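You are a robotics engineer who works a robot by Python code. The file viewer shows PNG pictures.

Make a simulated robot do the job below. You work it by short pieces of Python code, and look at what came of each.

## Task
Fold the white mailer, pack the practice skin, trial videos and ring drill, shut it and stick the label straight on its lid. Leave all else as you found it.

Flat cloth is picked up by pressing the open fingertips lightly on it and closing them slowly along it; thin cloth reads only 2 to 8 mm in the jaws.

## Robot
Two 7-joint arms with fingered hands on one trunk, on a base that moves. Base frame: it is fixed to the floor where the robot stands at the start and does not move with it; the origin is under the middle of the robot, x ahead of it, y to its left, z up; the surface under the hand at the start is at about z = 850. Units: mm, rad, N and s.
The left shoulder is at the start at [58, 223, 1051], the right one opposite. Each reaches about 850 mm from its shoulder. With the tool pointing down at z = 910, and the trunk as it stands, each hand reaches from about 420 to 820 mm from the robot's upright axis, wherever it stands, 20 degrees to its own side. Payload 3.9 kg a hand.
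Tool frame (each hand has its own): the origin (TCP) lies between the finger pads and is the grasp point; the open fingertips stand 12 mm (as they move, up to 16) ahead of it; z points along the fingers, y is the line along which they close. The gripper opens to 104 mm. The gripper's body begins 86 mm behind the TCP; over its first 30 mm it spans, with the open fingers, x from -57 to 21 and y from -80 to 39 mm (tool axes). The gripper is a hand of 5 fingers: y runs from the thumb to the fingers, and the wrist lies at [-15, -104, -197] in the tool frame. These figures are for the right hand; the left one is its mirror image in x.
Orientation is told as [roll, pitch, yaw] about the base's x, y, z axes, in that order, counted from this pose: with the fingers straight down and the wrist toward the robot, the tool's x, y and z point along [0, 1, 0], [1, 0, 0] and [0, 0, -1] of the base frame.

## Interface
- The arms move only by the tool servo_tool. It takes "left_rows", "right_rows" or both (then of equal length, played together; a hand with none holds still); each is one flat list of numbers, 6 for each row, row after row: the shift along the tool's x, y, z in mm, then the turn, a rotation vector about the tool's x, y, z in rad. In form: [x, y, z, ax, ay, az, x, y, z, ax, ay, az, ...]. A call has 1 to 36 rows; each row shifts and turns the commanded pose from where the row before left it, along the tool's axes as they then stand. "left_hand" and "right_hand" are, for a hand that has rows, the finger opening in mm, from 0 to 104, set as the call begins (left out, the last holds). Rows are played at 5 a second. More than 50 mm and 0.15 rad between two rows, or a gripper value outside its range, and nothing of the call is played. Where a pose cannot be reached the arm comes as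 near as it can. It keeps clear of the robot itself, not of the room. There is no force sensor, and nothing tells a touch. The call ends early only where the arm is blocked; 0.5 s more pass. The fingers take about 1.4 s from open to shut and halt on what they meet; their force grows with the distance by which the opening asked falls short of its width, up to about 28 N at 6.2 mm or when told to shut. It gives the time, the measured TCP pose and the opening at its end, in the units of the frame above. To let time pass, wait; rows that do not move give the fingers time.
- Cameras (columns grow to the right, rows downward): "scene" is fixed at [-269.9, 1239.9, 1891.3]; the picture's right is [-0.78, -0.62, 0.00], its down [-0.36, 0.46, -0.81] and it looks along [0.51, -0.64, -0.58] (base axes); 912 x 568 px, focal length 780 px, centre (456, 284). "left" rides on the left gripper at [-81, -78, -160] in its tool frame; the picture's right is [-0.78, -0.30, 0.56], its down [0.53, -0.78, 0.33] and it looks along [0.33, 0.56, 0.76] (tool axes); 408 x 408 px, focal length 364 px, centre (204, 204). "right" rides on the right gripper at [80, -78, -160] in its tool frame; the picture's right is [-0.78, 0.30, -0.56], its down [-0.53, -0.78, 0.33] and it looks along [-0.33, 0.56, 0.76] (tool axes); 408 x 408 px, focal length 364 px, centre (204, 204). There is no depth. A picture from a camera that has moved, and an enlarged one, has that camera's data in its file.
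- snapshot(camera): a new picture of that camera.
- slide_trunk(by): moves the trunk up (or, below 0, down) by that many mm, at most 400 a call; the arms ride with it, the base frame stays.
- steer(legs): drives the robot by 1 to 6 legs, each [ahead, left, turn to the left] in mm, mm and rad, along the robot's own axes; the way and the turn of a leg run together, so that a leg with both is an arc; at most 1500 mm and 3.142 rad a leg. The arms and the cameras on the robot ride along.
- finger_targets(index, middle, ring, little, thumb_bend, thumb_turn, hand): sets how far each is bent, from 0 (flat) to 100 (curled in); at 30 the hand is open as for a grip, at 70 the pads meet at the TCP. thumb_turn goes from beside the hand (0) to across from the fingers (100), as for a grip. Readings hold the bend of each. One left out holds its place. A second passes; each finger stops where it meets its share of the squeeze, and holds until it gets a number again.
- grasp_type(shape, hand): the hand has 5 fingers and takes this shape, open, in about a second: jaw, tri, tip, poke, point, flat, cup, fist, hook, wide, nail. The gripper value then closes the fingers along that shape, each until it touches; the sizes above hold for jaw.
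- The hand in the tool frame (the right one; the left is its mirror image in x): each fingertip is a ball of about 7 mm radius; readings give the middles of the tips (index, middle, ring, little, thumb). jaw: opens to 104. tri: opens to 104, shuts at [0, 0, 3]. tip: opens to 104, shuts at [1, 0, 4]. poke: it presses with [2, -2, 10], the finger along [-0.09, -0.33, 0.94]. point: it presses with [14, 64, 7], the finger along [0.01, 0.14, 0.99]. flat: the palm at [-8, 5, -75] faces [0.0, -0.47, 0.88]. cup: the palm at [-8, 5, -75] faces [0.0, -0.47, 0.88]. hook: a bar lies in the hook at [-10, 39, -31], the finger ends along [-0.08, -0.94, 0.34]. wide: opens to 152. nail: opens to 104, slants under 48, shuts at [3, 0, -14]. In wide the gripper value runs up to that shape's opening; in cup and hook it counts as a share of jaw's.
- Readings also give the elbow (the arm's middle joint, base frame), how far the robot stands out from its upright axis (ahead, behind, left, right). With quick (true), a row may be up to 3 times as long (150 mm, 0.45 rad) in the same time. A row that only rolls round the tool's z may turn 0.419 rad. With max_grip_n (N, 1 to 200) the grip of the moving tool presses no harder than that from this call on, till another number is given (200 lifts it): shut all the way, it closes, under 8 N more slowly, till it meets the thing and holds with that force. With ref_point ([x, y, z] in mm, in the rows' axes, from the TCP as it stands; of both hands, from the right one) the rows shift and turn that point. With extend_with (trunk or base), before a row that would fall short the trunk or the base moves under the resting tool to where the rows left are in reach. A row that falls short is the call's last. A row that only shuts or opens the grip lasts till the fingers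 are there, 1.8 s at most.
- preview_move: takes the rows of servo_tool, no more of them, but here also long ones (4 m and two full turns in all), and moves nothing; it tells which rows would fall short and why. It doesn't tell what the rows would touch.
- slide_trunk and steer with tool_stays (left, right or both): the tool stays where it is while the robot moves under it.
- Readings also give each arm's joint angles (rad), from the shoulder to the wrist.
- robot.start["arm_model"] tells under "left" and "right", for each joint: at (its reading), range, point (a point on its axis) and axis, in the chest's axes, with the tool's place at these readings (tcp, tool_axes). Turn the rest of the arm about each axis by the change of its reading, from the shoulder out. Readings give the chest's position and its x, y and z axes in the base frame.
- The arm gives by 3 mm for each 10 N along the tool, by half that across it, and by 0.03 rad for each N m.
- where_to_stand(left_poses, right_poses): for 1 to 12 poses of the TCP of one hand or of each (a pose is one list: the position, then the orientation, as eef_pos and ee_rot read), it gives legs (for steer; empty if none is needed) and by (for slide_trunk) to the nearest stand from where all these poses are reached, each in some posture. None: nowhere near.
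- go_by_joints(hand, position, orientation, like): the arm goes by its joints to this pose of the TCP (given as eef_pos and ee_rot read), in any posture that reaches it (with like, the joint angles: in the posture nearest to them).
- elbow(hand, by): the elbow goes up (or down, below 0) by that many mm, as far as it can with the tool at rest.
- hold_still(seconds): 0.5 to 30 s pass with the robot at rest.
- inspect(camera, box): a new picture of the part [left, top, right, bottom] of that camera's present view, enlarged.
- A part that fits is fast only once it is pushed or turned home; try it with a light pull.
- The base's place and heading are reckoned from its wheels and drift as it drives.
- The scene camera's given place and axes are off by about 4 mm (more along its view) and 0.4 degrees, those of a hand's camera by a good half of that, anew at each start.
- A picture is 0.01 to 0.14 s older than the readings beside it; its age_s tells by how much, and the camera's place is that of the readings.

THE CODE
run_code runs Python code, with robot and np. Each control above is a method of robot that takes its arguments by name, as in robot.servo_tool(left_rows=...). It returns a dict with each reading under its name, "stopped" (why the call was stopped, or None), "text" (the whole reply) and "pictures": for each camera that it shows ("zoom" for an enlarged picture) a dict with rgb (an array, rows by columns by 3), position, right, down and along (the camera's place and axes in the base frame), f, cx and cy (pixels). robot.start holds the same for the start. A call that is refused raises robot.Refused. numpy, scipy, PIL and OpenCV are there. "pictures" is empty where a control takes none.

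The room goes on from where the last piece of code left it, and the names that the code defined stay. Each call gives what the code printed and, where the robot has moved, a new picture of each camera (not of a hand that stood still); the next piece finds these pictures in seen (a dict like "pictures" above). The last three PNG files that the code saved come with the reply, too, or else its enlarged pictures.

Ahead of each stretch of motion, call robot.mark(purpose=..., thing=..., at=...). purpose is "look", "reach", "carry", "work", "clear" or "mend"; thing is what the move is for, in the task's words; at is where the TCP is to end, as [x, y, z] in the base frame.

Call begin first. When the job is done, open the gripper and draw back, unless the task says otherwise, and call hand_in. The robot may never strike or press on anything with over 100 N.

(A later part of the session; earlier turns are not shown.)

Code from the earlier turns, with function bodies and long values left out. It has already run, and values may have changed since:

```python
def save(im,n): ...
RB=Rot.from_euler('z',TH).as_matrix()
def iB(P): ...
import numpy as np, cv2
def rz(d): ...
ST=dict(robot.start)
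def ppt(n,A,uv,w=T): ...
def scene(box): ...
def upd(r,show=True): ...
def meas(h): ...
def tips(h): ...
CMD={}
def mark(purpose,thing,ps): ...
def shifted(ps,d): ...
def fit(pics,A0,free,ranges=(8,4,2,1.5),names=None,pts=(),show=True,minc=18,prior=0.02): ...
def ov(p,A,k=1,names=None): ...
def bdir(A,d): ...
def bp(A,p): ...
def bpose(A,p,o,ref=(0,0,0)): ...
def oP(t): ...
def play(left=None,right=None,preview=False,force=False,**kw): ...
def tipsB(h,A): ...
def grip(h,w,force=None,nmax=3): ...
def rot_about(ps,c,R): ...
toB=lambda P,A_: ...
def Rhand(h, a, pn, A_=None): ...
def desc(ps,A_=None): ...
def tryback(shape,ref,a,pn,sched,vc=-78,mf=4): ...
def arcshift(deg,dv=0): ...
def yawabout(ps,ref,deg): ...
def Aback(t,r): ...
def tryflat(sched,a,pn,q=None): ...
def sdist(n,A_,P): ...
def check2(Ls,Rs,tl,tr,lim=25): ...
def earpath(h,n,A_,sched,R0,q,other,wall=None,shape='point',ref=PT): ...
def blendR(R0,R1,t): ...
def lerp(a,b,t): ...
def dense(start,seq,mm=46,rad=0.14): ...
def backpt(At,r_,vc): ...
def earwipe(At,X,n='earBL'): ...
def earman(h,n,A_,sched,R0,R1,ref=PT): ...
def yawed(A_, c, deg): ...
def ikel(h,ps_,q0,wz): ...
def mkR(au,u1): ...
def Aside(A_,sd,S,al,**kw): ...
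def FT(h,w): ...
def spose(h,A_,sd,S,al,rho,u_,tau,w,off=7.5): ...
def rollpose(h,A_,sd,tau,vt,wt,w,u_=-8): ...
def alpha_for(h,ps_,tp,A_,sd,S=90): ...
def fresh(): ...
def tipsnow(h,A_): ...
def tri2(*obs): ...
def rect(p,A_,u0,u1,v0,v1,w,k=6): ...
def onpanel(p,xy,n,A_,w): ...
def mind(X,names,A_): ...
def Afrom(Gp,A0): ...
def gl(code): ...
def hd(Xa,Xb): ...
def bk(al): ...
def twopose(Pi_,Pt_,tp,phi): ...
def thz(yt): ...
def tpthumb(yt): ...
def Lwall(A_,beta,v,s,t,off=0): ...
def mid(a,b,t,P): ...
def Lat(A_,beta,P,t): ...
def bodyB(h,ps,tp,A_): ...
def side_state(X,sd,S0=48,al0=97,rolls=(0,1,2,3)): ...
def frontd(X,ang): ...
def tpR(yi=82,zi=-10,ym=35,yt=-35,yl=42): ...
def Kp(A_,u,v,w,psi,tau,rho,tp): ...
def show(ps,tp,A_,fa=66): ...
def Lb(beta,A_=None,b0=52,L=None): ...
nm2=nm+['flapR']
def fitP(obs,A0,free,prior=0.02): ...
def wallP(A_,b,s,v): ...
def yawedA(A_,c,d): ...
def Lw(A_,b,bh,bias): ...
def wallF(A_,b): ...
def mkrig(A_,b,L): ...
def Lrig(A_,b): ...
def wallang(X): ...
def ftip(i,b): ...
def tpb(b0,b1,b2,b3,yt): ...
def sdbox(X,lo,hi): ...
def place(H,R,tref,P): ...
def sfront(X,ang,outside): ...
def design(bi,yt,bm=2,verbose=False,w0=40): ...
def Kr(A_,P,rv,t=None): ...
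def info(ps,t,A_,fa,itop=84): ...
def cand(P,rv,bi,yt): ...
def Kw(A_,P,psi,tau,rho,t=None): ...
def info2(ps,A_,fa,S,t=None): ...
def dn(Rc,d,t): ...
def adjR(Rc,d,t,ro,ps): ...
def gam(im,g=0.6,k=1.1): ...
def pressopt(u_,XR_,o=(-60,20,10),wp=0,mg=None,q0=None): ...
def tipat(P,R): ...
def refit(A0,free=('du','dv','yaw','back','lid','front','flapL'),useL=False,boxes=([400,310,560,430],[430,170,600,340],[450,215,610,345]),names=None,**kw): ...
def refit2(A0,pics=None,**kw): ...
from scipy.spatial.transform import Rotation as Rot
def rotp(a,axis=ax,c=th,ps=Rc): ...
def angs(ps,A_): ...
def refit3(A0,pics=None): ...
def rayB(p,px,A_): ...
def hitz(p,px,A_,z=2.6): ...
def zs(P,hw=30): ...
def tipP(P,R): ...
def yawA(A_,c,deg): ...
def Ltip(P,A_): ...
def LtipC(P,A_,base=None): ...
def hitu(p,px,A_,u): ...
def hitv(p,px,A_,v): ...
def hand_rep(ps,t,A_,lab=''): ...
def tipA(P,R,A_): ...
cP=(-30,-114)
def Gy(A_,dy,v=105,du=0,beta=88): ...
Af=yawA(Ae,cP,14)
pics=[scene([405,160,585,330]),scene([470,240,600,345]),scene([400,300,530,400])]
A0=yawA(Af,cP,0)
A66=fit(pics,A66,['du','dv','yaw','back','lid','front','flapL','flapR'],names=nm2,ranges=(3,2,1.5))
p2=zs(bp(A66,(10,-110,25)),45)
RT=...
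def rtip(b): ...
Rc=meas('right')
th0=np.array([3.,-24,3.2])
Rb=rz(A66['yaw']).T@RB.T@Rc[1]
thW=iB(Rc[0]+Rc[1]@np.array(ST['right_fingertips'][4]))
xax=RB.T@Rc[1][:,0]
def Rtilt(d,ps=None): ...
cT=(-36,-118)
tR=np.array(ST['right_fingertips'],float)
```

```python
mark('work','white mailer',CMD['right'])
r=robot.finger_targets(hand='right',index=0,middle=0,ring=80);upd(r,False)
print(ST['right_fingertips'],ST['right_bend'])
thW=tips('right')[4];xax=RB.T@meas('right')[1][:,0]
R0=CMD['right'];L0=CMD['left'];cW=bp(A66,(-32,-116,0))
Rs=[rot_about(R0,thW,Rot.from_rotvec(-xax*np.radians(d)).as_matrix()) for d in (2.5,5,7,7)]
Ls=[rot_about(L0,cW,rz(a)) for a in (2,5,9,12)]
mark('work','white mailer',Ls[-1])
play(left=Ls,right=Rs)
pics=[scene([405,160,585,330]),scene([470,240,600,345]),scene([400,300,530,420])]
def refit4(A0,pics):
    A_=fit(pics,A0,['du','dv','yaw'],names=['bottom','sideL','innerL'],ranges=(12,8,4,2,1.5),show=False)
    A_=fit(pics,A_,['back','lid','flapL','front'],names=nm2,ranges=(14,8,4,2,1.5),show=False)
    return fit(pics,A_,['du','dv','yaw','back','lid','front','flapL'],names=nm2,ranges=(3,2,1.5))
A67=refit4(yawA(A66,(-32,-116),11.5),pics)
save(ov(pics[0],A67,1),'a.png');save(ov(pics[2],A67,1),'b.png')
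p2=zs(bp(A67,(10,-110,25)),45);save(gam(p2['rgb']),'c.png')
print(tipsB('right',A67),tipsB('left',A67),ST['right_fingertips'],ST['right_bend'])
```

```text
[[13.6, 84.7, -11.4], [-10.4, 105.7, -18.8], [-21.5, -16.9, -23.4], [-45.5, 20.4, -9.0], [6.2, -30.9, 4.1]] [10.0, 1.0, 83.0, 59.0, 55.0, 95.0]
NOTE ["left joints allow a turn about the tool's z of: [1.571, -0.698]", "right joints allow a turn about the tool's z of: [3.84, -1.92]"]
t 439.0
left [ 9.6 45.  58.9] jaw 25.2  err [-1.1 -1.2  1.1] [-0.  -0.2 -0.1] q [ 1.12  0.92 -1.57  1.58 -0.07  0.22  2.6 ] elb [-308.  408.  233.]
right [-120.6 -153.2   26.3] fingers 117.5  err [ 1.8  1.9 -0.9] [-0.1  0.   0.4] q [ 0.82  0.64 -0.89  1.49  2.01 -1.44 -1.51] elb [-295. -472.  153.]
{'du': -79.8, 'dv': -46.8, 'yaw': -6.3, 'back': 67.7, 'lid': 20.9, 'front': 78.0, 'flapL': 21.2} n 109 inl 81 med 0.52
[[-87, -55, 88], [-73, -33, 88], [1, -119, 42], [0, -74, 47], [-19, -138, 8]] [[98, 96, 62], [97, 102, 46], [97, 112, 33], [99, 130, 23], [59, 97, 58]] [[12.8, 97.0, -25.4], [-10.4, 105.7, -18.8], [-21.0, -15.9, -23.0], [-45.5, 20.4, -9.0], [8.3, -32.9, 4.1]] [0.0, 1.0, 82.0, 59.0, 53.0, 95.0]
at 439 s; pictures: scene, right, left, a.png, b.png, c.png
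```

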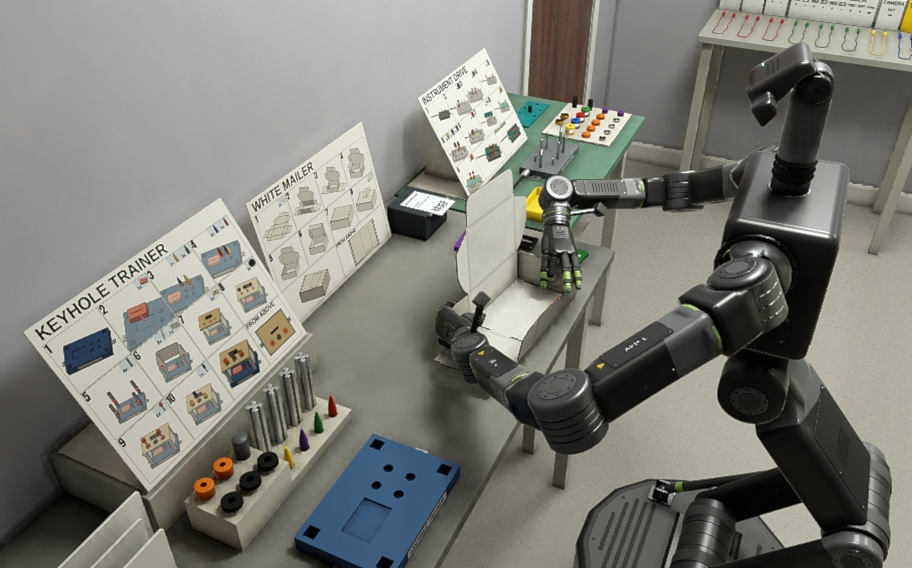

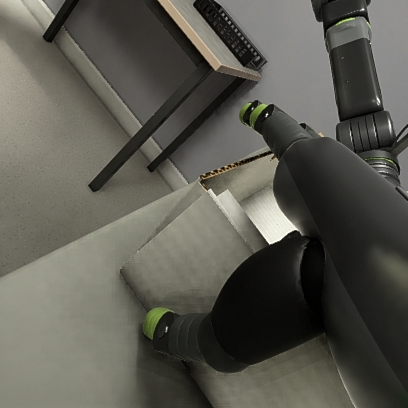

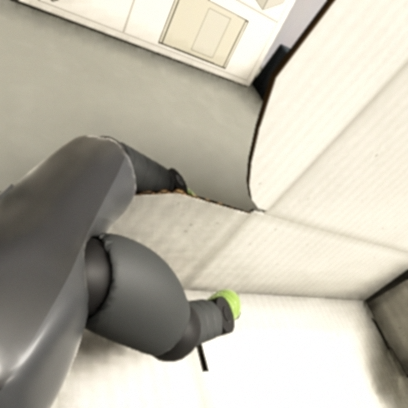

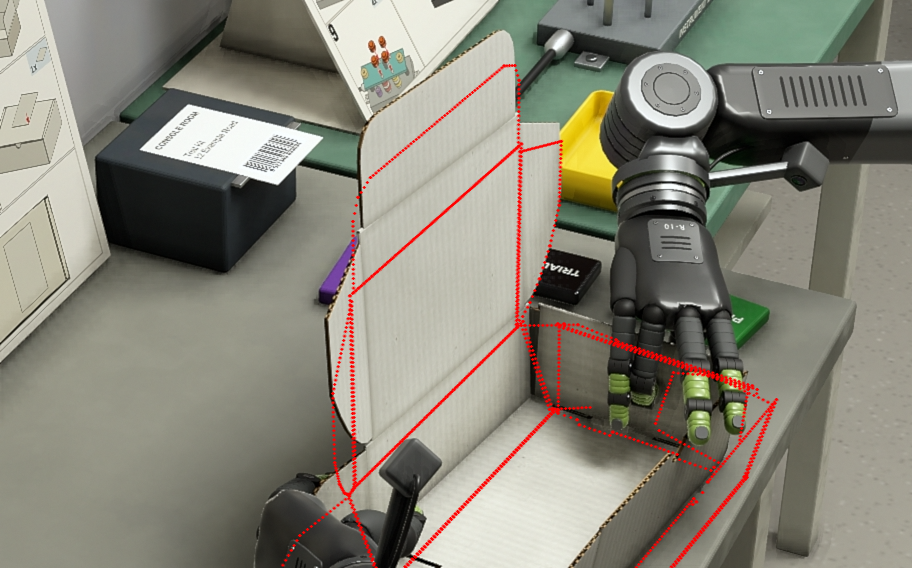

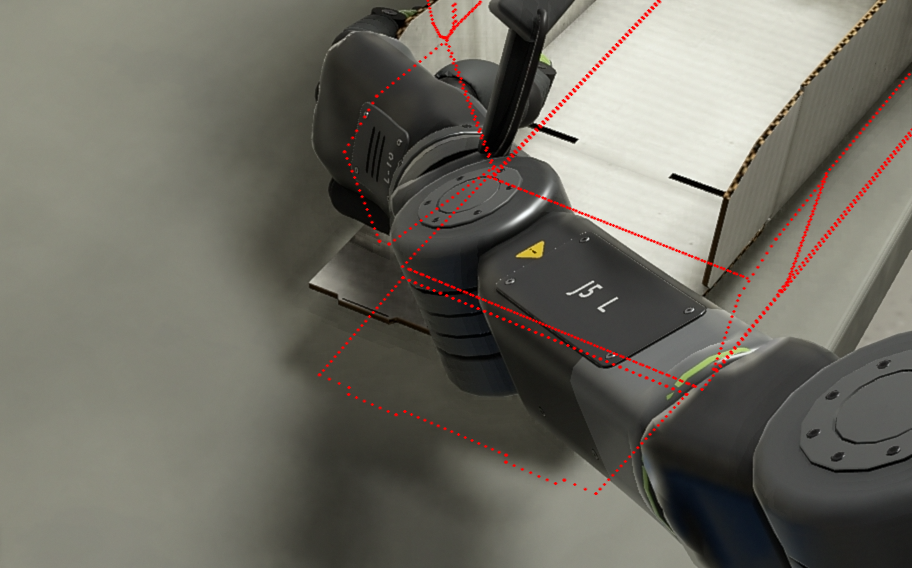

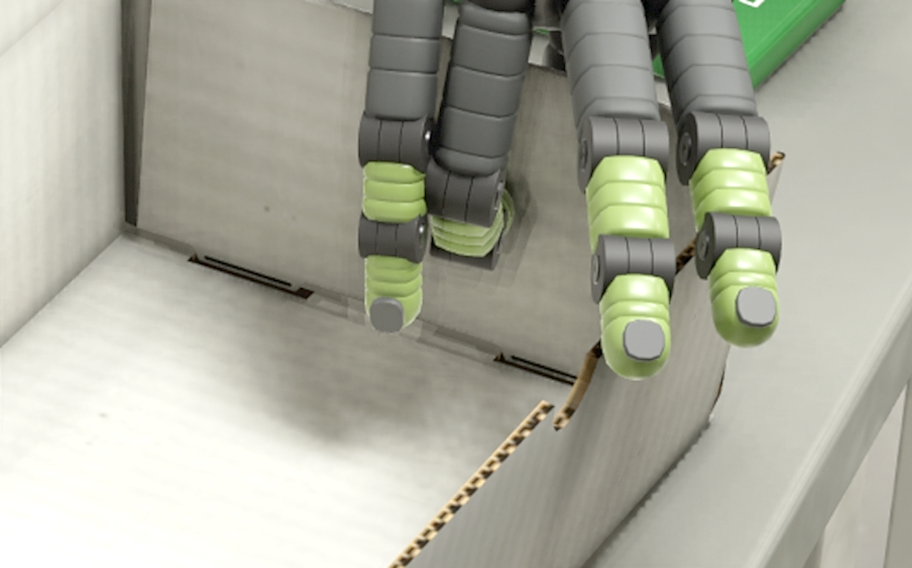

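```python
A0=yawA(A66,(-32,-116),11)
# find sign of roll that lifts the left end
t=dict(A0,roll=5);print(ppt('bottom',t,(0,116)),ppt('bottom',t,(0,-116)))
sg=1 if ppt('bottom',t,(0,116))[2]>ppt('bottom',t,(0,-116))[2] else -1
best=[]
for ro in (4,6):
    t=dict(A0,roll=sg*ro,dw=1+116*np.radians(ro),front=83,sideL=-ro*0.5)
    t=fit(pics,t,['du','dv','yaw','roll','pitch'],names=['bottom','front','back','lid','tuck','flapL','flapR','earFL'],ranges=(20,12,8,4),show=False)
    t=fit(pics,t,['du','dv','dw','yaw','roll','pitch','back','front','lid','flapL'],names=['bottom','front','back','lid','tuck','flapL','flapR','earFL'],ranges=(6,4,2,1.5))
    best.append(t)
A67=best[-1]
save(ov(pics[0],A67,1),'a.png');save(ov(pics[2],A67,1),'b.png')
print([ppt('bottom',A67,c).round() for c in ((-71,-116),(71,-116),(71,116),(-71,116))])
```

```text
[-55.70962248  57.41307269  12.70397768] [ -73.71759226 -173.00146521   -7.51615464]
{'du': -62.1, 'dv': -68.7, 'dw': 5.6, 'yaw': -4.9, 'roll': 5.2, 'pitch': -0.2, 'back': 81.4, 'front': 84.5, 'lid': 1.3, 'flapL': 10.0} n 398 inl 374 med 0.31
{'du': -62.2, 'dv': -68.5, 'dw': 5.7, 'yaw': -4.9, 'roll': 5.2, 'pitch': -0.1, 'back': 81.4, 'front': 84.5, 'lid': 1.4, 'flapL': 10.1} n 401 inl 376 med 0.31
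[array([-143., -178.,   -3.]), array([  -1., -190.,   -3.]), array([18., 40., 18.]), array([-123.,   53.,   18.])]
at 439 s; pictures: a.png, b.png
```

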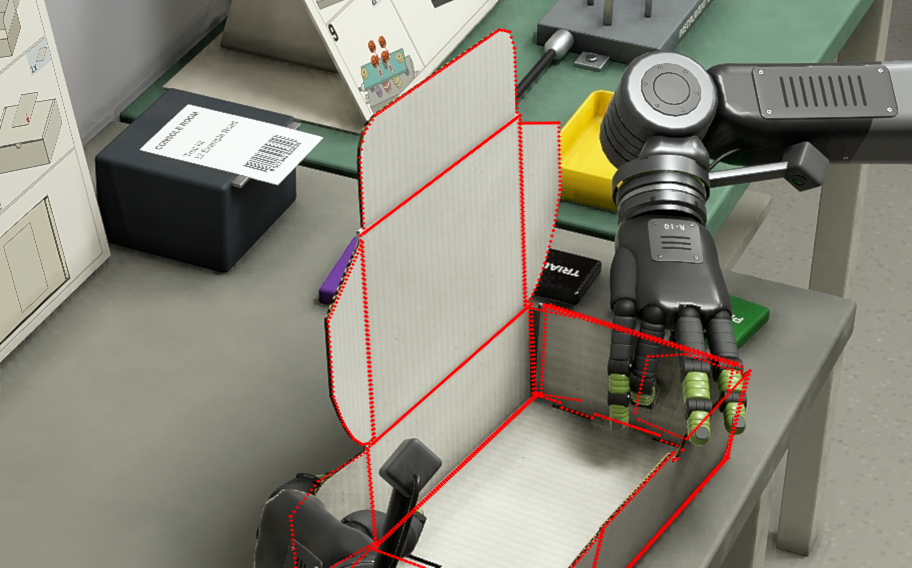

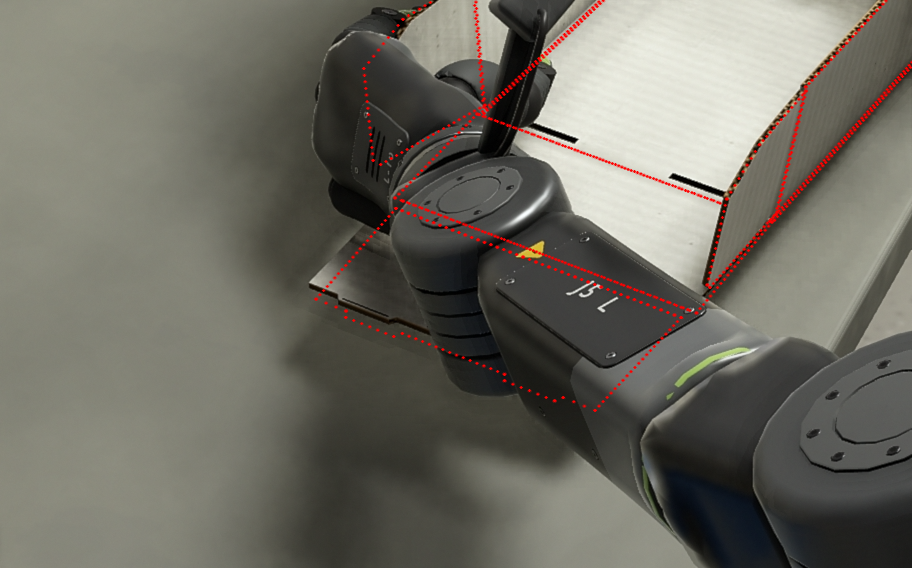

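```python
mark('mend','white mailer',CMD['right'])
r=robot.finger_targets(hand='right',ring=76);upd(r,False)
print(ST['right_fingertips'],ST['right_bend'],np.round(iB(meas('right')[0])-iB(CMD['right'][0]),1))
pics=[scene([405,160,585,330]),scene([470,240,600,345]),scene([400,300,530,420])]
save(pics[0]['rgb'],'a.png');save(pics[2]['rgb'],'b.png')
p2=zs(bp(A66,(0,-110,25)),45);save(gam(p2['rgb']),'c.png')
```

```text
[[13.7, 99.4, -28.0], [-10.4, 105.7, -18.8], [-26.8, -6.3, -7.2], [-46.3, 19.3, -8.5], [8.3, -32.9, 4.1]] [0.0, 1.0, 75.0, 59.0, 53.0, 95.0] [ 1.7  2.2 -0.4]
at 440 s; pictures: scene, right, a.png, b.png, c.png
```

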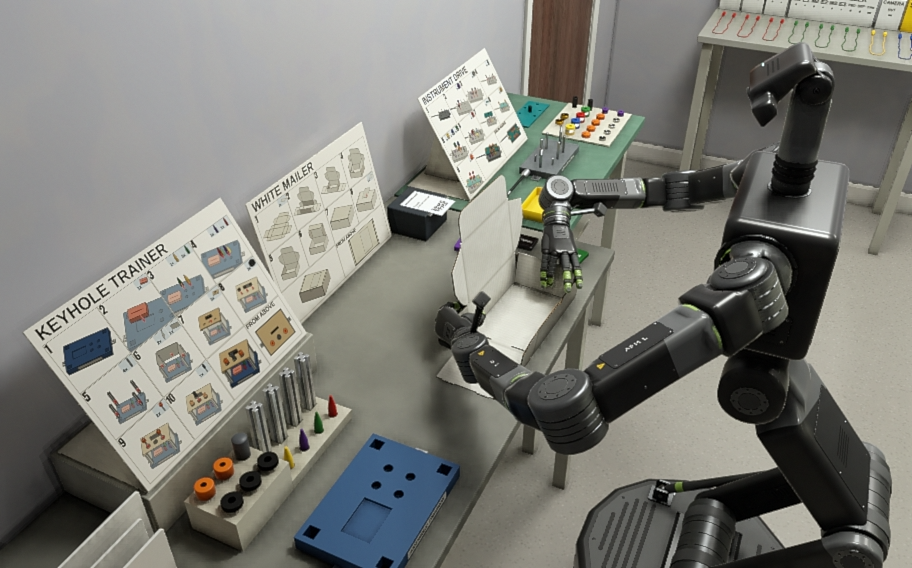

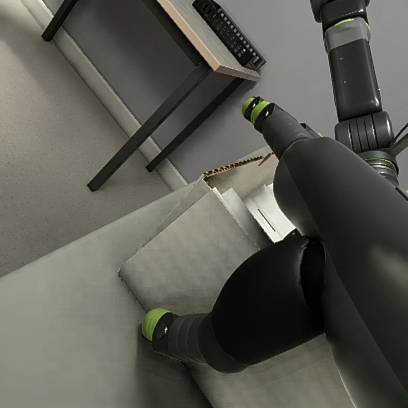

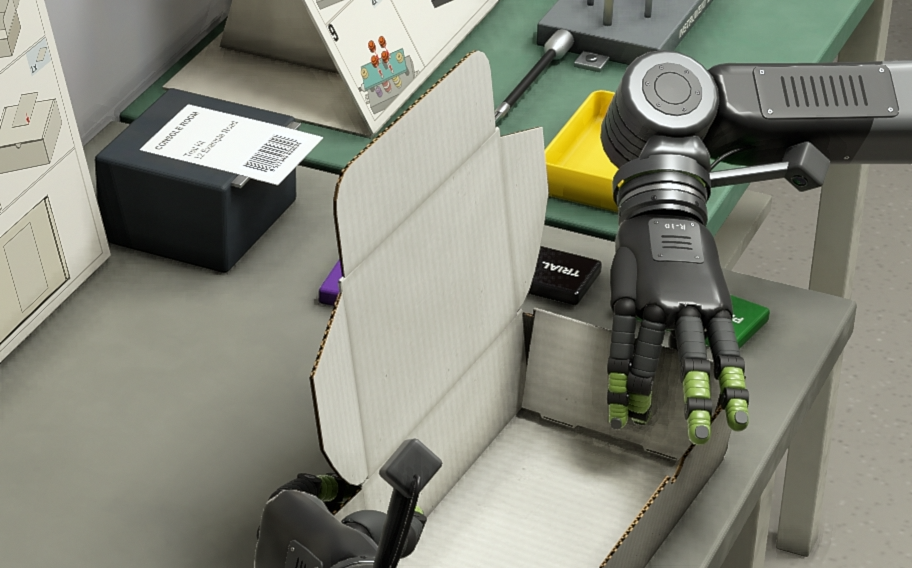

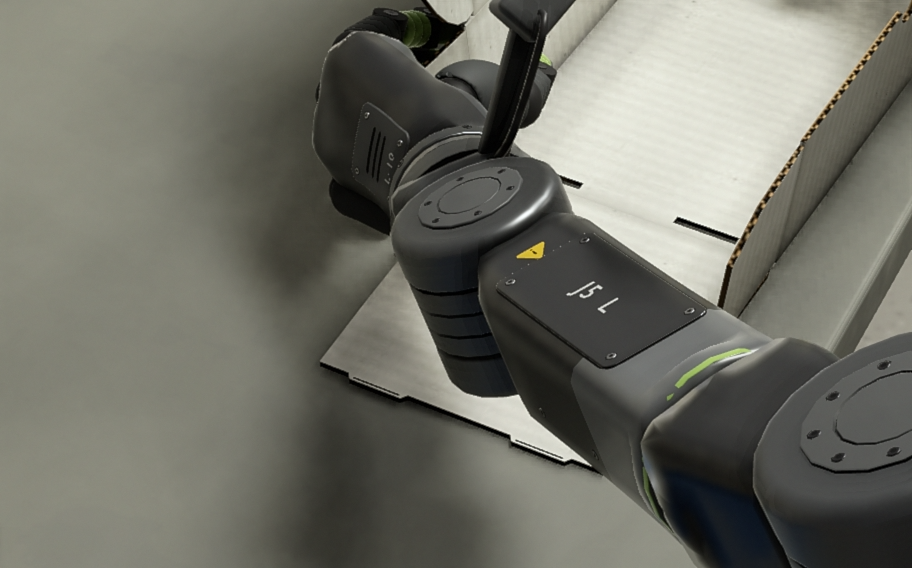

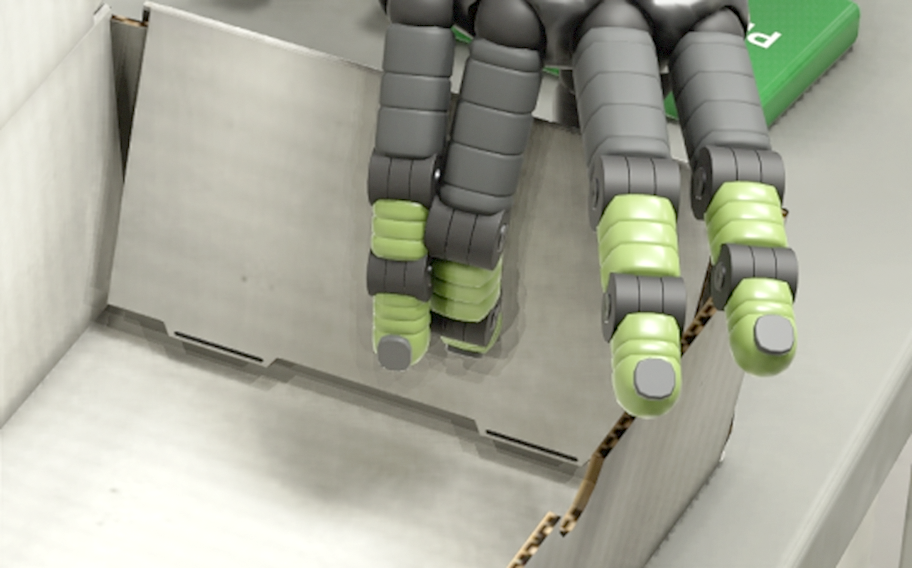

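```python
A0=yawA(A66,(-32,-116),11.5);A0.update(front=82,back=81)
A68=refit4(A0,pics)
save(ov(pics[0],A68,1),'a.png');save(ov(pics[2],A68,1),'b.png')
print(tipsB('right',A68),tipsB('left',A68),ST['left_fingertips'])
Rb=rz(A68['yaw']).T@RB.T@meas('right')[1];print('psi',np.degrees(np.arctan2(-Rb[1,0],-Rb[0,0])).round(1),'tilt',np.degrees(np.arcsin(Rb[2,1])).round(1),'roll',np.degrees(np.arcsin(Rb[2,0])).round(1))
Rb=rz(A68['yaw']).T@RB.T@meas('left')[1];print(Rb.round(2),toB(iB(meas('left')[0]),A68))
```

```text
{'du': -65.3, 'dv': -58.1, 'yaw': -3.9, 'back': 82.4, 'lid': 0.0, 'front': 82.1, 'flapL': 10.3} n 416 inl 352 med 0.28
[[-106, -40, 92], [-89, -20, 88], [-22, -93, 33], [-17, -64, 46], [-40, -126, 9]] [[86, 102, 62], [85, 108, 46], [86, 118, 33], [89, 136, 23], [48, 105, 58]] [[-5.6, 18.9, 4.0], [11.6, 18.1, 4.5], [27.0, 19.4, 0.3], [43.2, 22.6, -12.0], [0.1, -19.7, 3.1]]
psi 30.6 tilt 24.4 roll -5.0
[[-0.02  1.    0.01]
 [ 0.37  0.02 -0.93]
 [-0.93 -0.01 -0.37]] [ 67.38381157 107.89776577  58.8       ]
at 440 s; pictures: a.png, b.png
```

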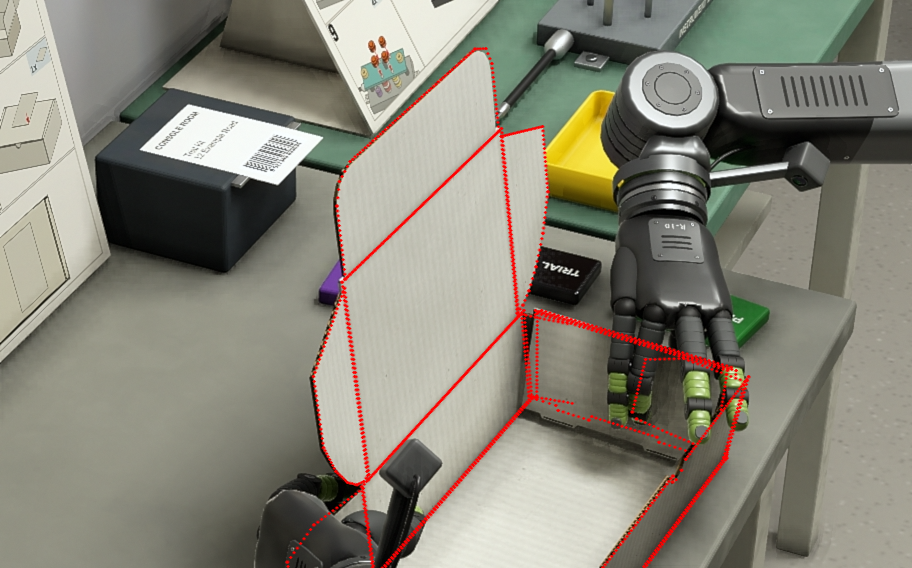

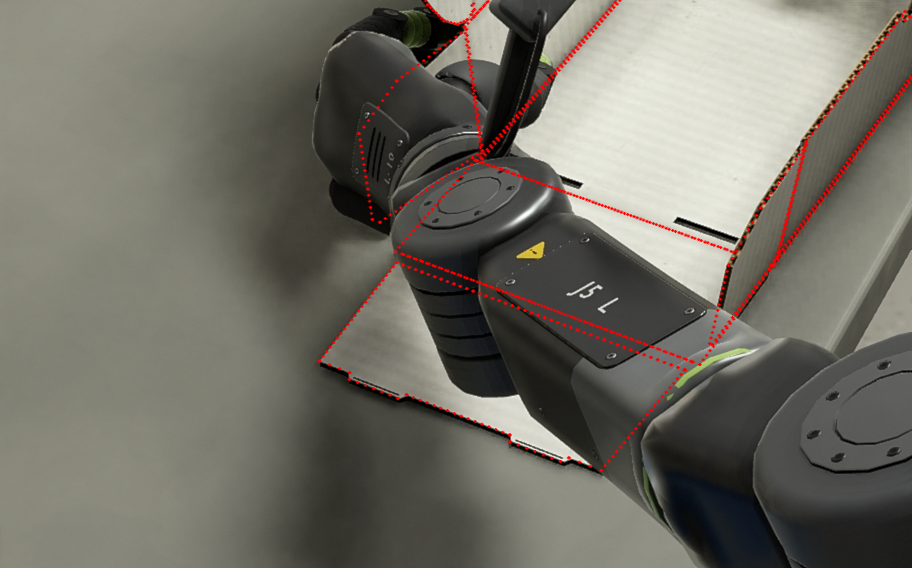

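```python
Gp=Lwall(A68,82.4,102,57,22);Go=Lwall(A68,88,102,57,22);G7=(Gp[0],Go[1])
mark('work','white mailer',G7)
play(left=[lerp(CMD['left'],G7,0.6),G7])
grip('left',0)
r=robot.finger_targets(hand='left',middle=69,ring=68,little=62);upd(r,False)
print(ST['left_fingertips'],ST['left_bend'],tipsB('left',A68))
L0=CMD['left'];d=bdir(A68,(-1,0,0))
seq=[shifted(L0,(0,0,-4.5)),shifted(L0,d*4.5+[0,0,-4.5]),shifted(L0,d*9+[0,0,-4.5])]
play(left=seq)
pics=[scene([405,160,585,330]),scene([470,240,600,345]),scene([400,300,530,420])]
A69,_=refit3(dict(A68,back=89),pics)
save(ov(pics[0],A69,1),'a.png');save(ov(pics[2],A69,1),'b.png')
print(tipsB('right',A69),tipsB('left',A69))
```

```text
NOTE ["left joints allow a turn about the tool's z of: [1.396, -0.524]"]
t 441.2
left [19.8 38.1 60. ] jaw 25.2  err [-0.7 -0.3  1.7] [-0.1  0.1 -0.2] q [ 1.17  0.87 -1.62  1.52 -0.07  0.26  2.64] elb [-291.  400.  243.]
right [-120.2 -153.6   26.5] fingers 118.0  err [ 2.2  1.5 -0.7] [ 0.1 -0.2  0.3] q [ 0.82  0.64 -0.88  1.49  2.01 -1.44 -1.51] elb [-297. -470.  157.]
grip left 1.2 t 443.1 [[-5.1, 8.4, 3.8], [9.7, 6.8, 3.8], [26.9, 5.5, 0.4], [42.7, 4.9, -11.4], [-0.4, -4.1, 1.8]]
[[-6.3, 10.1, 4.5], [11.2, 9.3, 4.3], [28.4, 10.3, 0.5], [43.0, 19.7, -11.5], [-1.1, -3.1, 0.6]] [69.0, 67.0, 68.0, 62.0, 74.0, 100.0] [[89, 95, 63], [87, 101, 47], [88, 111, 33], [97, 128, 24], [75, 100, 61]]
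NOTE ["left joints allow a turn about the tool's z of: [1.571, -0.698]"]
t 445.1
left [12.6 39.9 56.9] fingers 0.0  err [1.1 0.9 3.1] [ 0.1 -0.4  0.2] q [ 1.14  0.89 -1.6   1.55 -0.06  0.24  2.61] elb [-299.  404.  240.]
right [-120.7 -154.6   27.5] fingers 118.0  err [1.7 0.5 0.3] [-0.2  0.1  0.5] q [ 0.82  0.64 -0.89  1.49  2.01 -1.44 -1.51] elb [-295. -473.  156.]
{'du': -67.0, 'dv': -62.2, 'yaw': -3.1, 'back': 82.7, 'lid': 0.4, 'front': 82.2, 'flapL': 9.1} n 402 inl 367 med 0.23
[[-103, -37, 88], [-88, -15, 89], [-21, -91, 35], [-18, -60, 47], [-40, -124, 9]] [[84, 100, 61], [83, 107, 45], [81, 118, 31], [93, 133, 21], [72, 105, 59]]
at 446 s; pictures: scene, left, a.png, b.png
```

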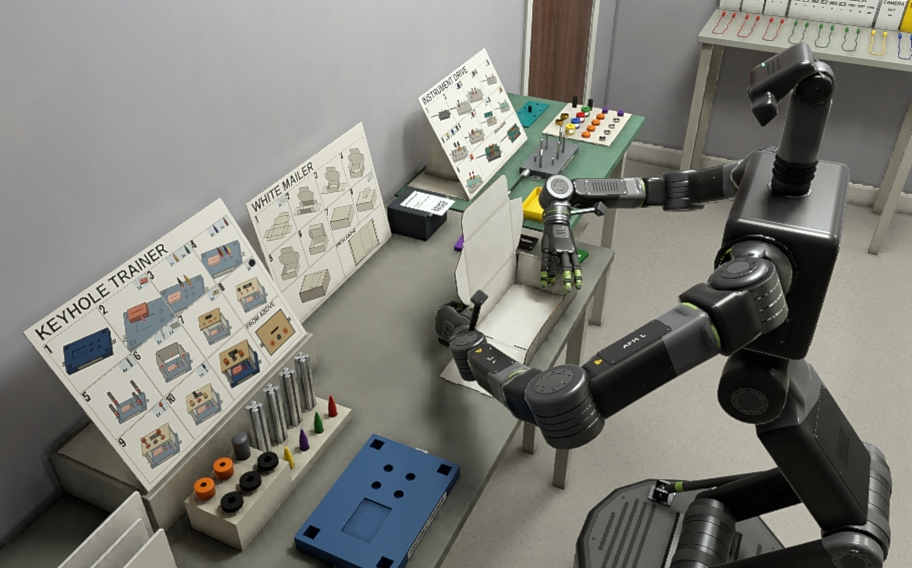

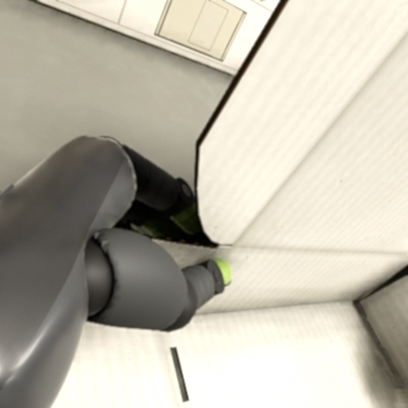

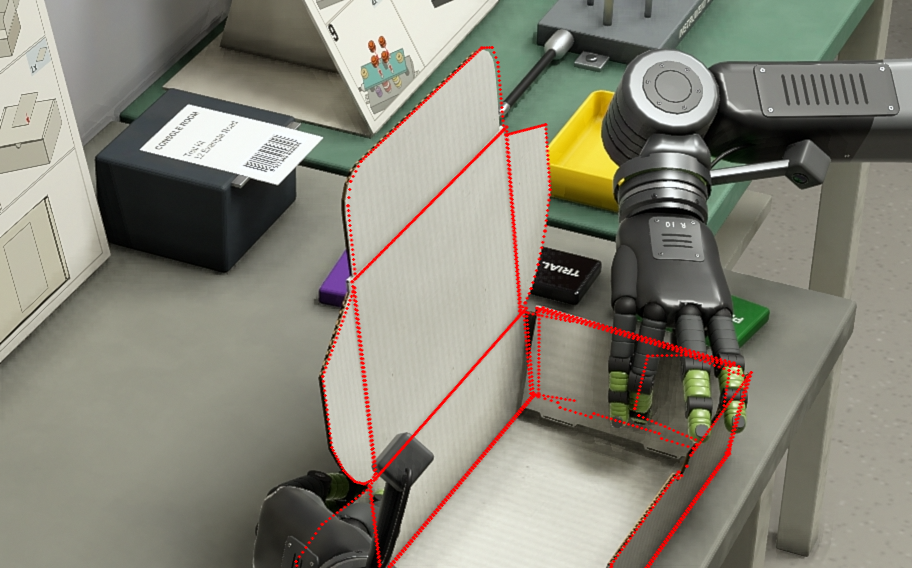

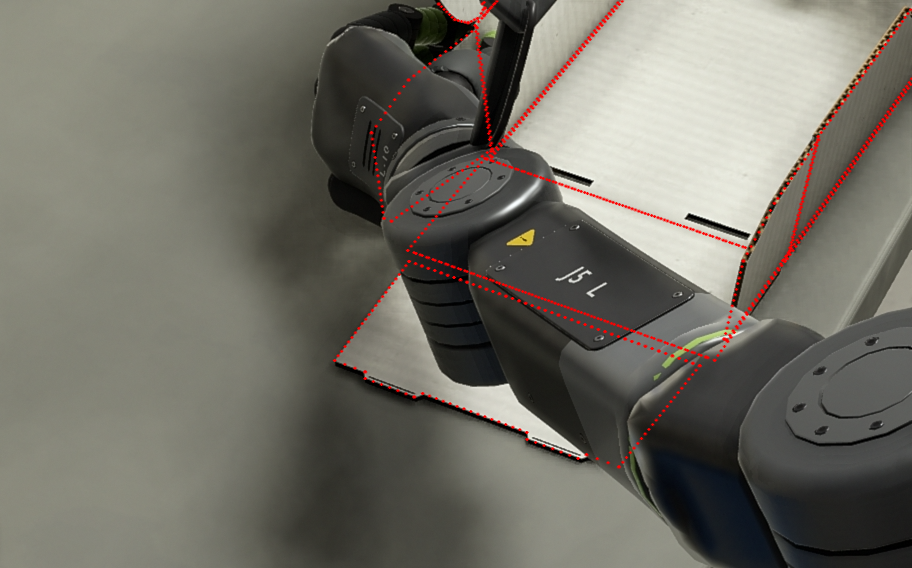

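```python
r=robot.finger_targets(hand='left',middle=64,ring=61);upd(r,False)
print(ST['left_fingertips'],ST['left_bend'],tipsB('left',A69),np.round(iB(meas('left')[0])-iB(CMD['left'][0]),1))
L0=CMD['left'];d=bdir(A69,(-1,0,0))
seq=[shifted(L0,d*3),shifted(L0,d*6)]
play(left=seq)
pics=[scene([405,160,585,330]),scene([470,240,600,345]),scene([400,300,530,420])]
A70,_=refit3(dict(A69,back=88),pics)
save(ov(pics[0],A70,1),'a.png');save(ov(pics[2],A70,1),'b.png')
print(tipsB('right',A70),tipsB('left',A70),ST['left_fingertips'])
```

```text
[[-10.4, 10.9, 3.5], [10.3, 14.6, 5.1], [28.3, 18.7, 1.1], [43.0, 19.7, -11.5], [-2.5, 0.0, 0.8]] [66.0, 64.0, 61.0, 62.0, 73.0, 100.0] [[84, 99, 64], [87, 105, 44], [91, 115, 28], [92, 132, 20], [73, 104, 58]] [-0.1  0.6  2. ]
NOTE ["left joints allow a turn about the tool's z of: [1.571, -0.698]"]
t 448.3
left [ 4.9 39.5 55.4] fingers 0.0  err [-0.6  0.3  1.6] [ 0.2 -0.1  0.2] q [ 1.14  0.91 -1.6   1.58 -0.06  0.22  2.61] elb [-306.  405.  241.]
right [-120.8 -154.6   27.3] fingers 116.7  err [1.6 0.5 0.1] [-0.2 -0.   0.3] q [ 0.82  0.64 -0.89  1.49  2.01 -1.44 -1.51] elb [-296. -468.  153.]
{'du': -66.6, 'dv': -61.9, 'yaw': -4.4, 'back': 90.8, 'lid': 0.4, 'front': 82.1, 'flapL': 10.4} n 395 inl 355 med 0.28
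[[-102, -39, 87], [-88, -18, 88], [-21, -93, 34], [-17, -61, 47], [-40, -125, 10]] [[75, 100, 63], [78, 105, 44], [81, 116, 28], [82, 134, 19], [64, 105, 57]] [[-10.4, 10.9, 3.5], [9.8, 14.8, 5.6], [28.3, 18.7, 1.1], [43.0, 19.7, -11.5], [-2.5, 0.0, 0.8]]
at 449 s; pictures: scene, left, a.png, b.png
```

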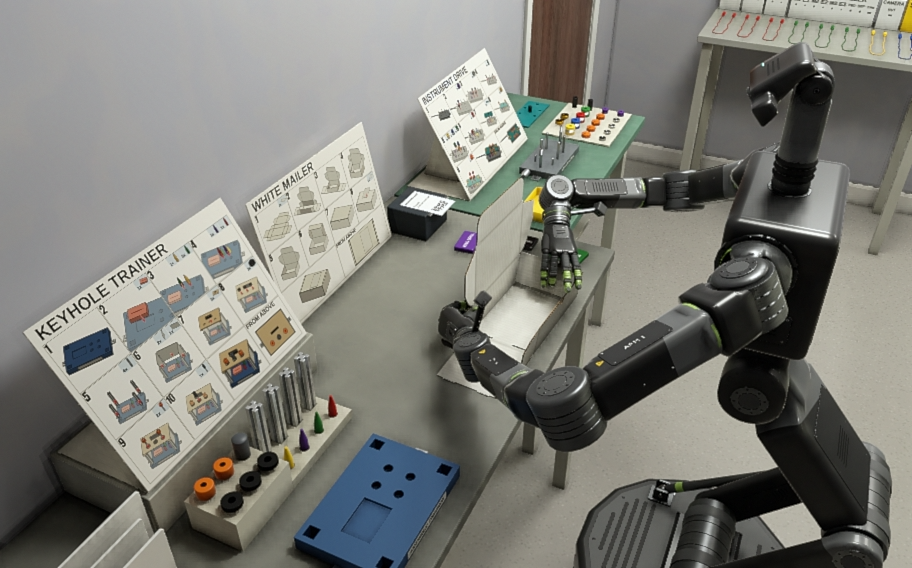

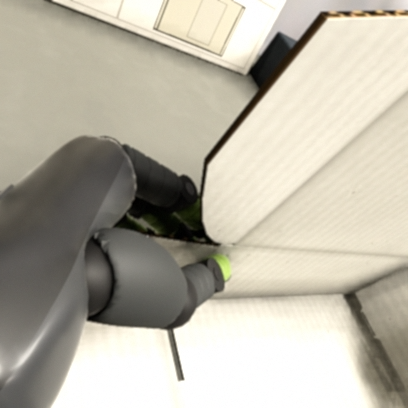

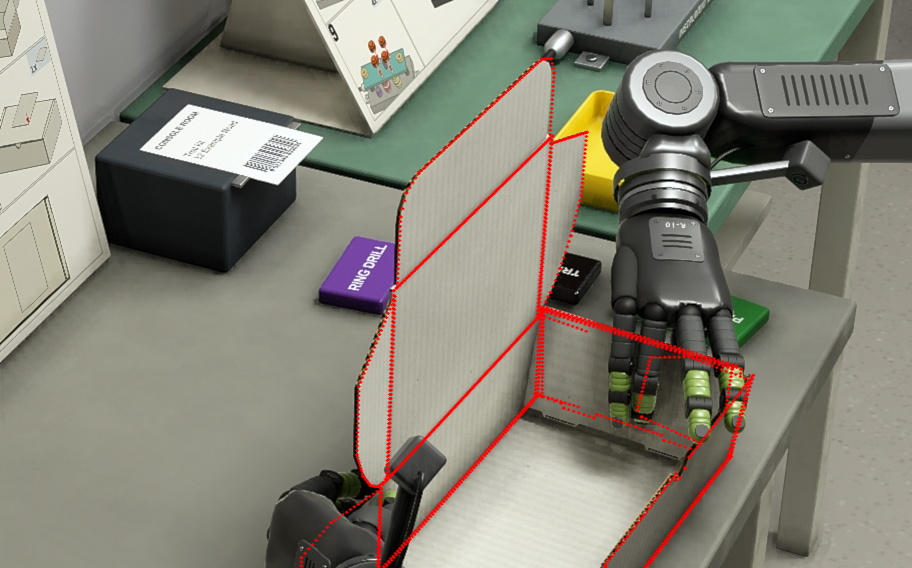

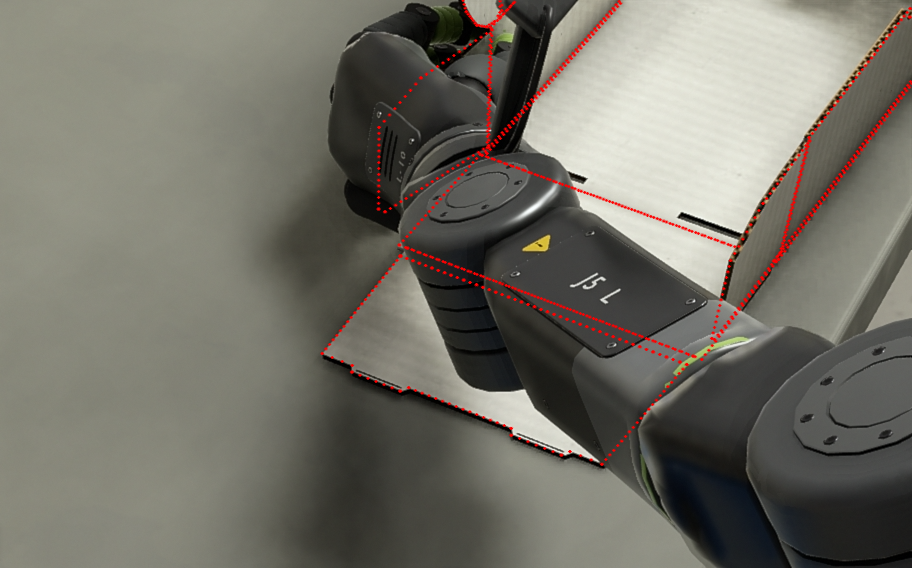

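```python
tR=np.array(ST['right_fingertips'],float)
RT=[(56,(-27.8,25.7,0)),(64,(-27.5,16,0)),(70,(-27,5,-1)),(75,(-26.8,-6.3,-7.2)),(80,(-24.6,-12.9,-19.6))]
MT=[(1,(-10.4,105.7,-18.8)),(12,(-11,86,-2)),(22,(-10.5,72,2)),(30,(-11,59,4)),(46,(-10.7,38.3,4.3)),(64,(-10.3,14.6,5.1)),(70,(-11,5,4)),(75,(-11,-6,-2)),(80,(-11,-13,-14))]
def mtip(b): return np.array([np.interp(b,[x[0] for x in MT],[x[1][k] for x in MT]) for k in range(3)])
thn=np.array([5.,-28,3.5])
def K(P,psi,tau,rho=0,A_=None): return bpose(A_ or A70,P,(90+psi,tau,rho),thn)
def rep(ps,t,A_,fa):
    X=bodyB('right',ps,t,A_);g=X[:,4]
    T_=toB(np.array([iB(ps[0]+ps[1]@x) for x in t]),A_).round().astype(int).tolist()
    return T_,[int(frontd(X[g==k],fa)[0].min()) for k in range(3)]
print(np.degrees(Rot.from_matrix(K((0,0,0),30.6,24.4,0)[1]@meas('right')[1].T).as_rotvec()).round(1),np.degrees(Rot.from_matrix(K((0,0,0),30.6,24.4,5)[1]@meas('right')[1].T).as_rotvec()).round(1))
for psi,tau,u_ in ((16,18,-36),(13,18,-36),(16,18,-31)):
    P1=K((u_,-125,23),psi,tau);print('P1',psi,tau,u_)
    for b in (1,12,22,30,46,64):
        t=tR.copy();t[4]=thn;t[1]=mtip(b);print('  ',b,rep(P1,t,A70,82))
for psi,tau,u_ in ((26,10,-38),(22,10,-42),(30,10,-36)):
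    P2=K((u_,-124,25),psi,tau);print('P2',psi,tau,u_)
    for b in (0,10,20,27,35):
        t=tR.copy();t[4]=thn;t[1]=mtip(74);t[2]=rtip(66);t[0]=ftip(0,b);X=bodyB('right',P2,t,A70);print('  ',b,rep(P2,t,A70,90),wallang(X))
```

```text
[-2.8  3.8 -0.6] [-5.9  7.7 -0.6]
P1 16 18 -36
   1 ([[-74, -22, 88], [-54, -5, 86], [-12, -101, 41], [1, -71, 50], [-36, -125, 23]], [9, 22, 52])
   12 ([[-74, -22, 88], [-50, -18, 63], [-12, -101, 41], [1, -71, 50], [-36, -125, 23]], [9, 22, 52])
   22 ([[-74, -22, 88], [-47, -30, 55], [-12, -101, 41], [1, -71, 50], [-36, -125, 23]], [9, 23, 52])
   30 ([[-74, -22, 88], [-43, -41, 49], [-12, -101, 41], [1, -71, 50], [-36, -125, 23]], [9, 26, 52])
   46 ([[-74, -22, 88], [-38, -60, 43], [-12, -101, 41], [1, -71, 50], [-36, -125, 23]], [9, 29, 52])
   64 ([[-74, -22, 88], [-33, -81, 35], [-12, -101, 41], [1, -71, 50], [-36, -125, 23]], [9, 32, 52])
P1 13 18 -36
   1 ([[-68, -20, 88], [-48, -4, 86], [-10, -102, 41], [4, -73, 50], [-36, -125, 23]], [12, 28, 55])
   12 ([[-68, -20, 88], [-44, -17, 63], [-10, -102, 41], [4, -73, 50], [-36, -125, 23]], [12, 27, 55])
   22 ([[-68, -20, 88], [-42, -29, 55], [-10, -102, 41], [4, -73, 50], [-36, -125, 23]], [12, 28, 55])
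   30 ([[-68, -20, 88], [-39, -41, 49], [-10, -102, 41], [4, -73, 50], [-36, -125, 23]], [12, 30, 55])
   46 ([[-68, -20, 88], [-35, -60, 43], [-10, -102, 41], [4, -73, 50], [-36, -125, 23]], [12, 33, 55])
   64 ([[-68, -20, 88], [-30, -82, 35], [-10, -102, 41], [4, -73, 50], [-36, -125, 23]], [12, 35, 55])
P1 16 18 -31
   1 ([[-69, -22, 88], [-49, -5, 86], [-7, -101, 41], [6, -71, 50], [-31, -125, 23]], [11, 26, 57])
   12 ([[-69, -22, 88], [-45, -18, 63], [-7, -101, 41], [6, -71, 50], [-31, -125, 23]], [11, 26, 57])
   22 ([[-69, -22, 88], [-42, -30, 55], [-7, -101, 41], [6, -71, 50], [-31, -125, 23]], [11, 28, 57])
   30 ([[-69, -22, 88], [-38, -41, 49], [-7, -101, 41], [6, -71, 50], [-31, -125, 23]], [11, 31, 57])
   46 ([[-69, -22, 88], [-33, -60, 43], [-7, -101, 41], [6, -71, 50], [-31, -125, 23]], [11, 34, 57])
   64 ([[-69, -22, 88], [-28, -81, 35], [-7, -101, 41], [6, -71, 50], [-31, -125, 23]], [11, 37, 57])
P2 26 10 -38
   0 ([[-96, -21, 73], [-34, -96, 33], [-26, -75, 36], [-12, -61, 45], [-38, -124, 25]], [7, 14, 26]) 64.0
   10 ([[-89, -29, 58], [-34, -96, 33], [-26, -75, 36], [-12, -61, 45], [-38, -124, 25]], [1, 14, 26]) 88.5
   20 ([[-83, -38, 49], [-34, -96, 33], [-26, -75, 36], [-12, -61, 45], [-38, -124, 25]], [-2, 14, 26]) 92.5
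   27 ([[-79, -45, 43], [-34, -96, 33], [-26, -75, 36], [-12, -61, 45], [-38, -124, 25]], [-5, 14, 26]) 95.0
   35 ([[-73, -53, 39], [-34, -96, 33], [-26, -75, 36], [-12, -61, 45], [-38, -124, 25]], [-7, 14, 26]) 99.5
P2 22 10 -42
   0 ([[-93, -17, 73], [-36, -97, 33], [-27, -76, 36], [-12, -63, 45], [-42, -124, 25]], [6, 14, 27]) 81.5
   10 ([[-86, -26, 58], [-36, -97, 33], [-27, -76, 36], [-12, -63, 45], [-42, -124, 25]], [0, 14, 27]) 90.0
   20 ([[-81, -35, 49], [-36, -97, 33], [-27, -76, 36], [-12, -63, 45], [-42, -124, 25]], [-4, 14, 27]) 93.5
   27 ([[-77, -42, 43], [-36, -97, 33], [-27, -76, 36], [-12, -63, 45], [-42, -124, 25]], [-6, 14, 27]) 95.5
   35 ([[-72, -51, 39], [-36, -97, 33], [-27, -76, 36], [-12, -63, 45], [-42, -124, 25]], [-8, 14, 27]) None
P2 30 10 -36
   0 ([[-101, -25, 73], [-34, -96, 33], [-28, -74, 36], [-15, -59, 45], [-36, -124, 25]], [8, 12, 24]) 60.0
   10 ([[-93, -33, 58], [-34, -96, 33], [-28, -74, 36], [-15, -59, 45], [-36, -124, 25]], [4, 12, 24]) 86.0
   20 ([[-87, -42, 49], [-34, -96, 33], [-28, -74, 36], [-15, -59, 45], [-36, -124, 25]], [0, 12, 24]) 90.0
   27 ([[-82, -48, 43], [-34, -96, 33], [-28, -74, 36], [-15, -59, 45], [-36, -124, 25]], [-2, 12, 24]) 92.5
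   35 ([[-76, -56, 39], [-34, -96, 33], [-28, -74, 36], [-15, -59, 45], [-36, -124, 25]], [-5, 12, 24]) 95.0
at 449 s; pictures: none, as the robot has not moved
```

```python
for psi,tau,u_,w_ in ((25,18,-37,26),(27,16,-36,28),(28,14,-35,30)):
    P1=K((u_,-125,w_),psi,tau);print('P1',psi,tau,u_,w_)
    o=[]
    for b in (1,6,12,22,30,46,64):
        t=tR.copy();t[4]=thn;t[1]=mtip(b);T_,c=rep(P1,t,A70,82);o.append(c[1])
    print('  mid clr',o,'ring',T_[2])
    for b in (0,5,10,15,20,25):
        t=tR.copy();t[4]=thn;t[1]=mtip(74);t[0]=ftip(0,b);X=bodyB('right',P1,t,A70);print('   idx',b,X[19,:3].round(),wallang(X),int(frontd(X[X[:,4]==0],82)[0].min()),end=';')
    print()
for psi,tau,u_,w_ in ((28,4,-35,30),(28,8,-35,30),(32,4,-35,30)):
    P2=K((u_,-124,w_),psi,tau);print('P2',psi,tau,u_,w_)
    for b in (0,5,10,15,20,25):
        t=tR.copy();t[4]=thn;t[1]=mtip(75);t[0]=ftip(0,b);X=bodyB('right',P2,t,A70);print('   idx',b,X[19,:3].round(),wallang(X),end=';')
    print('\n   ',rep(P2,t,A70,90))
# path of the present index/middle over the front wall
P1=K((-36,-125,28),27,16)
for f in (0.25,0.5,0.75,1):
    t=tR.copy();print(rep(lerp(meas('right'),P1,f),t,A70,82))
```

```text
P1 25 18 -37 26
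  mid clr [9, 4, 5, 8, 13, 17, 23] ring [-17, -98, 44]
   idx 0 [-90. -28.  90.] 60.0 11;   idx 5 [-86. -31.  82.] 60.0 2;   idx 10 [-84. -34.  74.] 87.5 -5;   idx 15 [-81. -38.  68.] 90.5 -7;   idx 20 [-79. -42.  63.] 93.0 -6;   idx 25 [-76. -46.  58.] 95.0 -4;
P1 27 16 -36 28
  mid clr [6, 0, 1, 5, 10, 15, 22] ring [-17, -96, 46]
   idx 0 [-93. -28.  88.] 60.0 11;   idx 5 [-89. -31.  80.] 60.0 3;   idx 10 [-86. -35.  72.] 85.5 -3;   idx 15 [-84. -39.  66.] 89.0 -6;   idx 20 [-81. -43.  62.] 91.0 -7;   idx 25 [-78. -47.  57.] 93.5 -6;
P1 28 14 -35 30
  mid clr [3, -2, 0, 4, 9, 15, 21] ring [-17, -96, 47]
   idx 0 [-95. -27.  86.] 60.0 11;   idx 5 [-91. -30.  78.] 60.0 3;   idx 10 [-88. -34.  71.] 85.0 -2;   idx 15 [-85. -38.  65.] 88.5 -6;   idx 20 [-82. -43.  60.] 90.5 -7;   idx 25 [-79. -47.  56.] 93.0 -7;
P2 28 4 -35 30
   idx 0 [-98. -19.  66.] 83.0;   idx 5 [-94. -24.  59.] 85.0;   idx 10 [-90. -28.  52.] 89.0;   idx 15 [-87. -33.  47.] 91.0;   idx 20 [-84. -38.  44.] 92.0;   idx 25 [-81. -43.  40.] 93.5;
    ([[-81, -43, 40], [-31, -97, 37], [-18, -92, 44], [-12, -59, 46], [-35, -124, 30]], [-3, 13, 29])
P2 28 8 -35 30
   idx 0 [-97. -22.  74.] 60.0;   idx 5 [-93. -26.  67.] 82.5;   idx 10 [-89. -30.  59.] 87.5;   idx 15 [-86. -35.  54.] 90.0;   idx 20 [-83. -39.  50.] 92.0;   idx 25 [-80. -44.  46.] 93.5;
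    ([[-80, -44, 46], [-31, -98, 39], [-17, -93, 45], [-12, -60, 49], [-35, -124, 30]], [-3, 15, 30])
P2 32 4 -35 30
   idx 0 [-106.  -24.   66.] 77.5;   idx 5 [-101.  -28.   59.] 80.0;   idx 10 [-97. -32.  52.] 84.5;   idx 15 [-93. -37.  47.] 86.5;   idx 20 [-90. -42.  44.] 88.0;   idx 25 [-86. -46.  40.] 89.5;
    ([[-86, -46, 40], [-33, -97, 37], [-20, -91, 44], [-17, -57, 46], [-35, -124, 30]], [0, 9, 24])
([[-100, -37, 88], [-86, -15, 88], [-20, -93, 37], [-15, -62, 49], [-40, -126, 14]], [14, 8, 37])
([[-98, -34, 88], [-83, -13, 88], [-19, -94, 40], [-14, -62, 50], [-39, -128, 18]], [14, 7, 39])
([[-96, -32, 89], [-81, -11, 87], [-18, -95, 43], [-12, -63, 52], [-39, -129, 22]], [13, 6, 41])
([[-94, -29, 89], [-78, -9, 86], [-17, -96, 46], [-10, -64, 53], [-39, -130, 26]], [12, 6, 42])
at 449 s; pictures: none, as the robot has not moved
```

```python
tR=np.array(ST['right_fingertips'],float)
err=iB(meas('right')[0])-iB(CMD['right'][0]);print(err.round(1))
P1=shifted(bpose(A70,(-16,-100,43),(90+24,17,0),tR[2]),-err*[1,1,0])
print(rep(shifted(P1,err*[1,1,0]),tR,A70,82))
seq=dense(CMD['right'],[lerp(CMD['right'],P1,0.33),lerp(CMD['right'],P1,0.66),P1])
mark('work','white mailer',P1)
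play(right=seq)
print(tipsB('right',A70),ST['right_fingertips'],ST['right_bend'])
pics=[scene([405,160,585,330]),scene([470,240,600,345]),scene([400,300,530,420])]
A71,_=refit3(A70,pics)
save(ov(pics[0],A71,1),'a.png')
p2=zs(bp(A71,(0,-110,35)),50);save(gam(p2['rgb']),'c.png')
print(tipsB('right',A71))
```

```text
[1.6 0.5 0.1]
([[-89, -30, 88], [-72, -10, 86], [-16, -100, 43], [-8, -68, 51], [-40, -133, 23]], [9, 8, 44])
NOTE ["right joints allow a turn about the tool's z of: [3.665, -2.094]"]
Traceback (most recent call last):
  File "code381", line 7, in <module>
    play(right=seq)
    ~~~~^^^^^^^^^^^
  File "code51", line 13, in play
    r=_play(left=left,right=right,**kw)
TypeError: rep() missing 4 required positional arguments: 'ps', 't', 'A_', and 'fa'
at 450 s; pictures: scene, right
```

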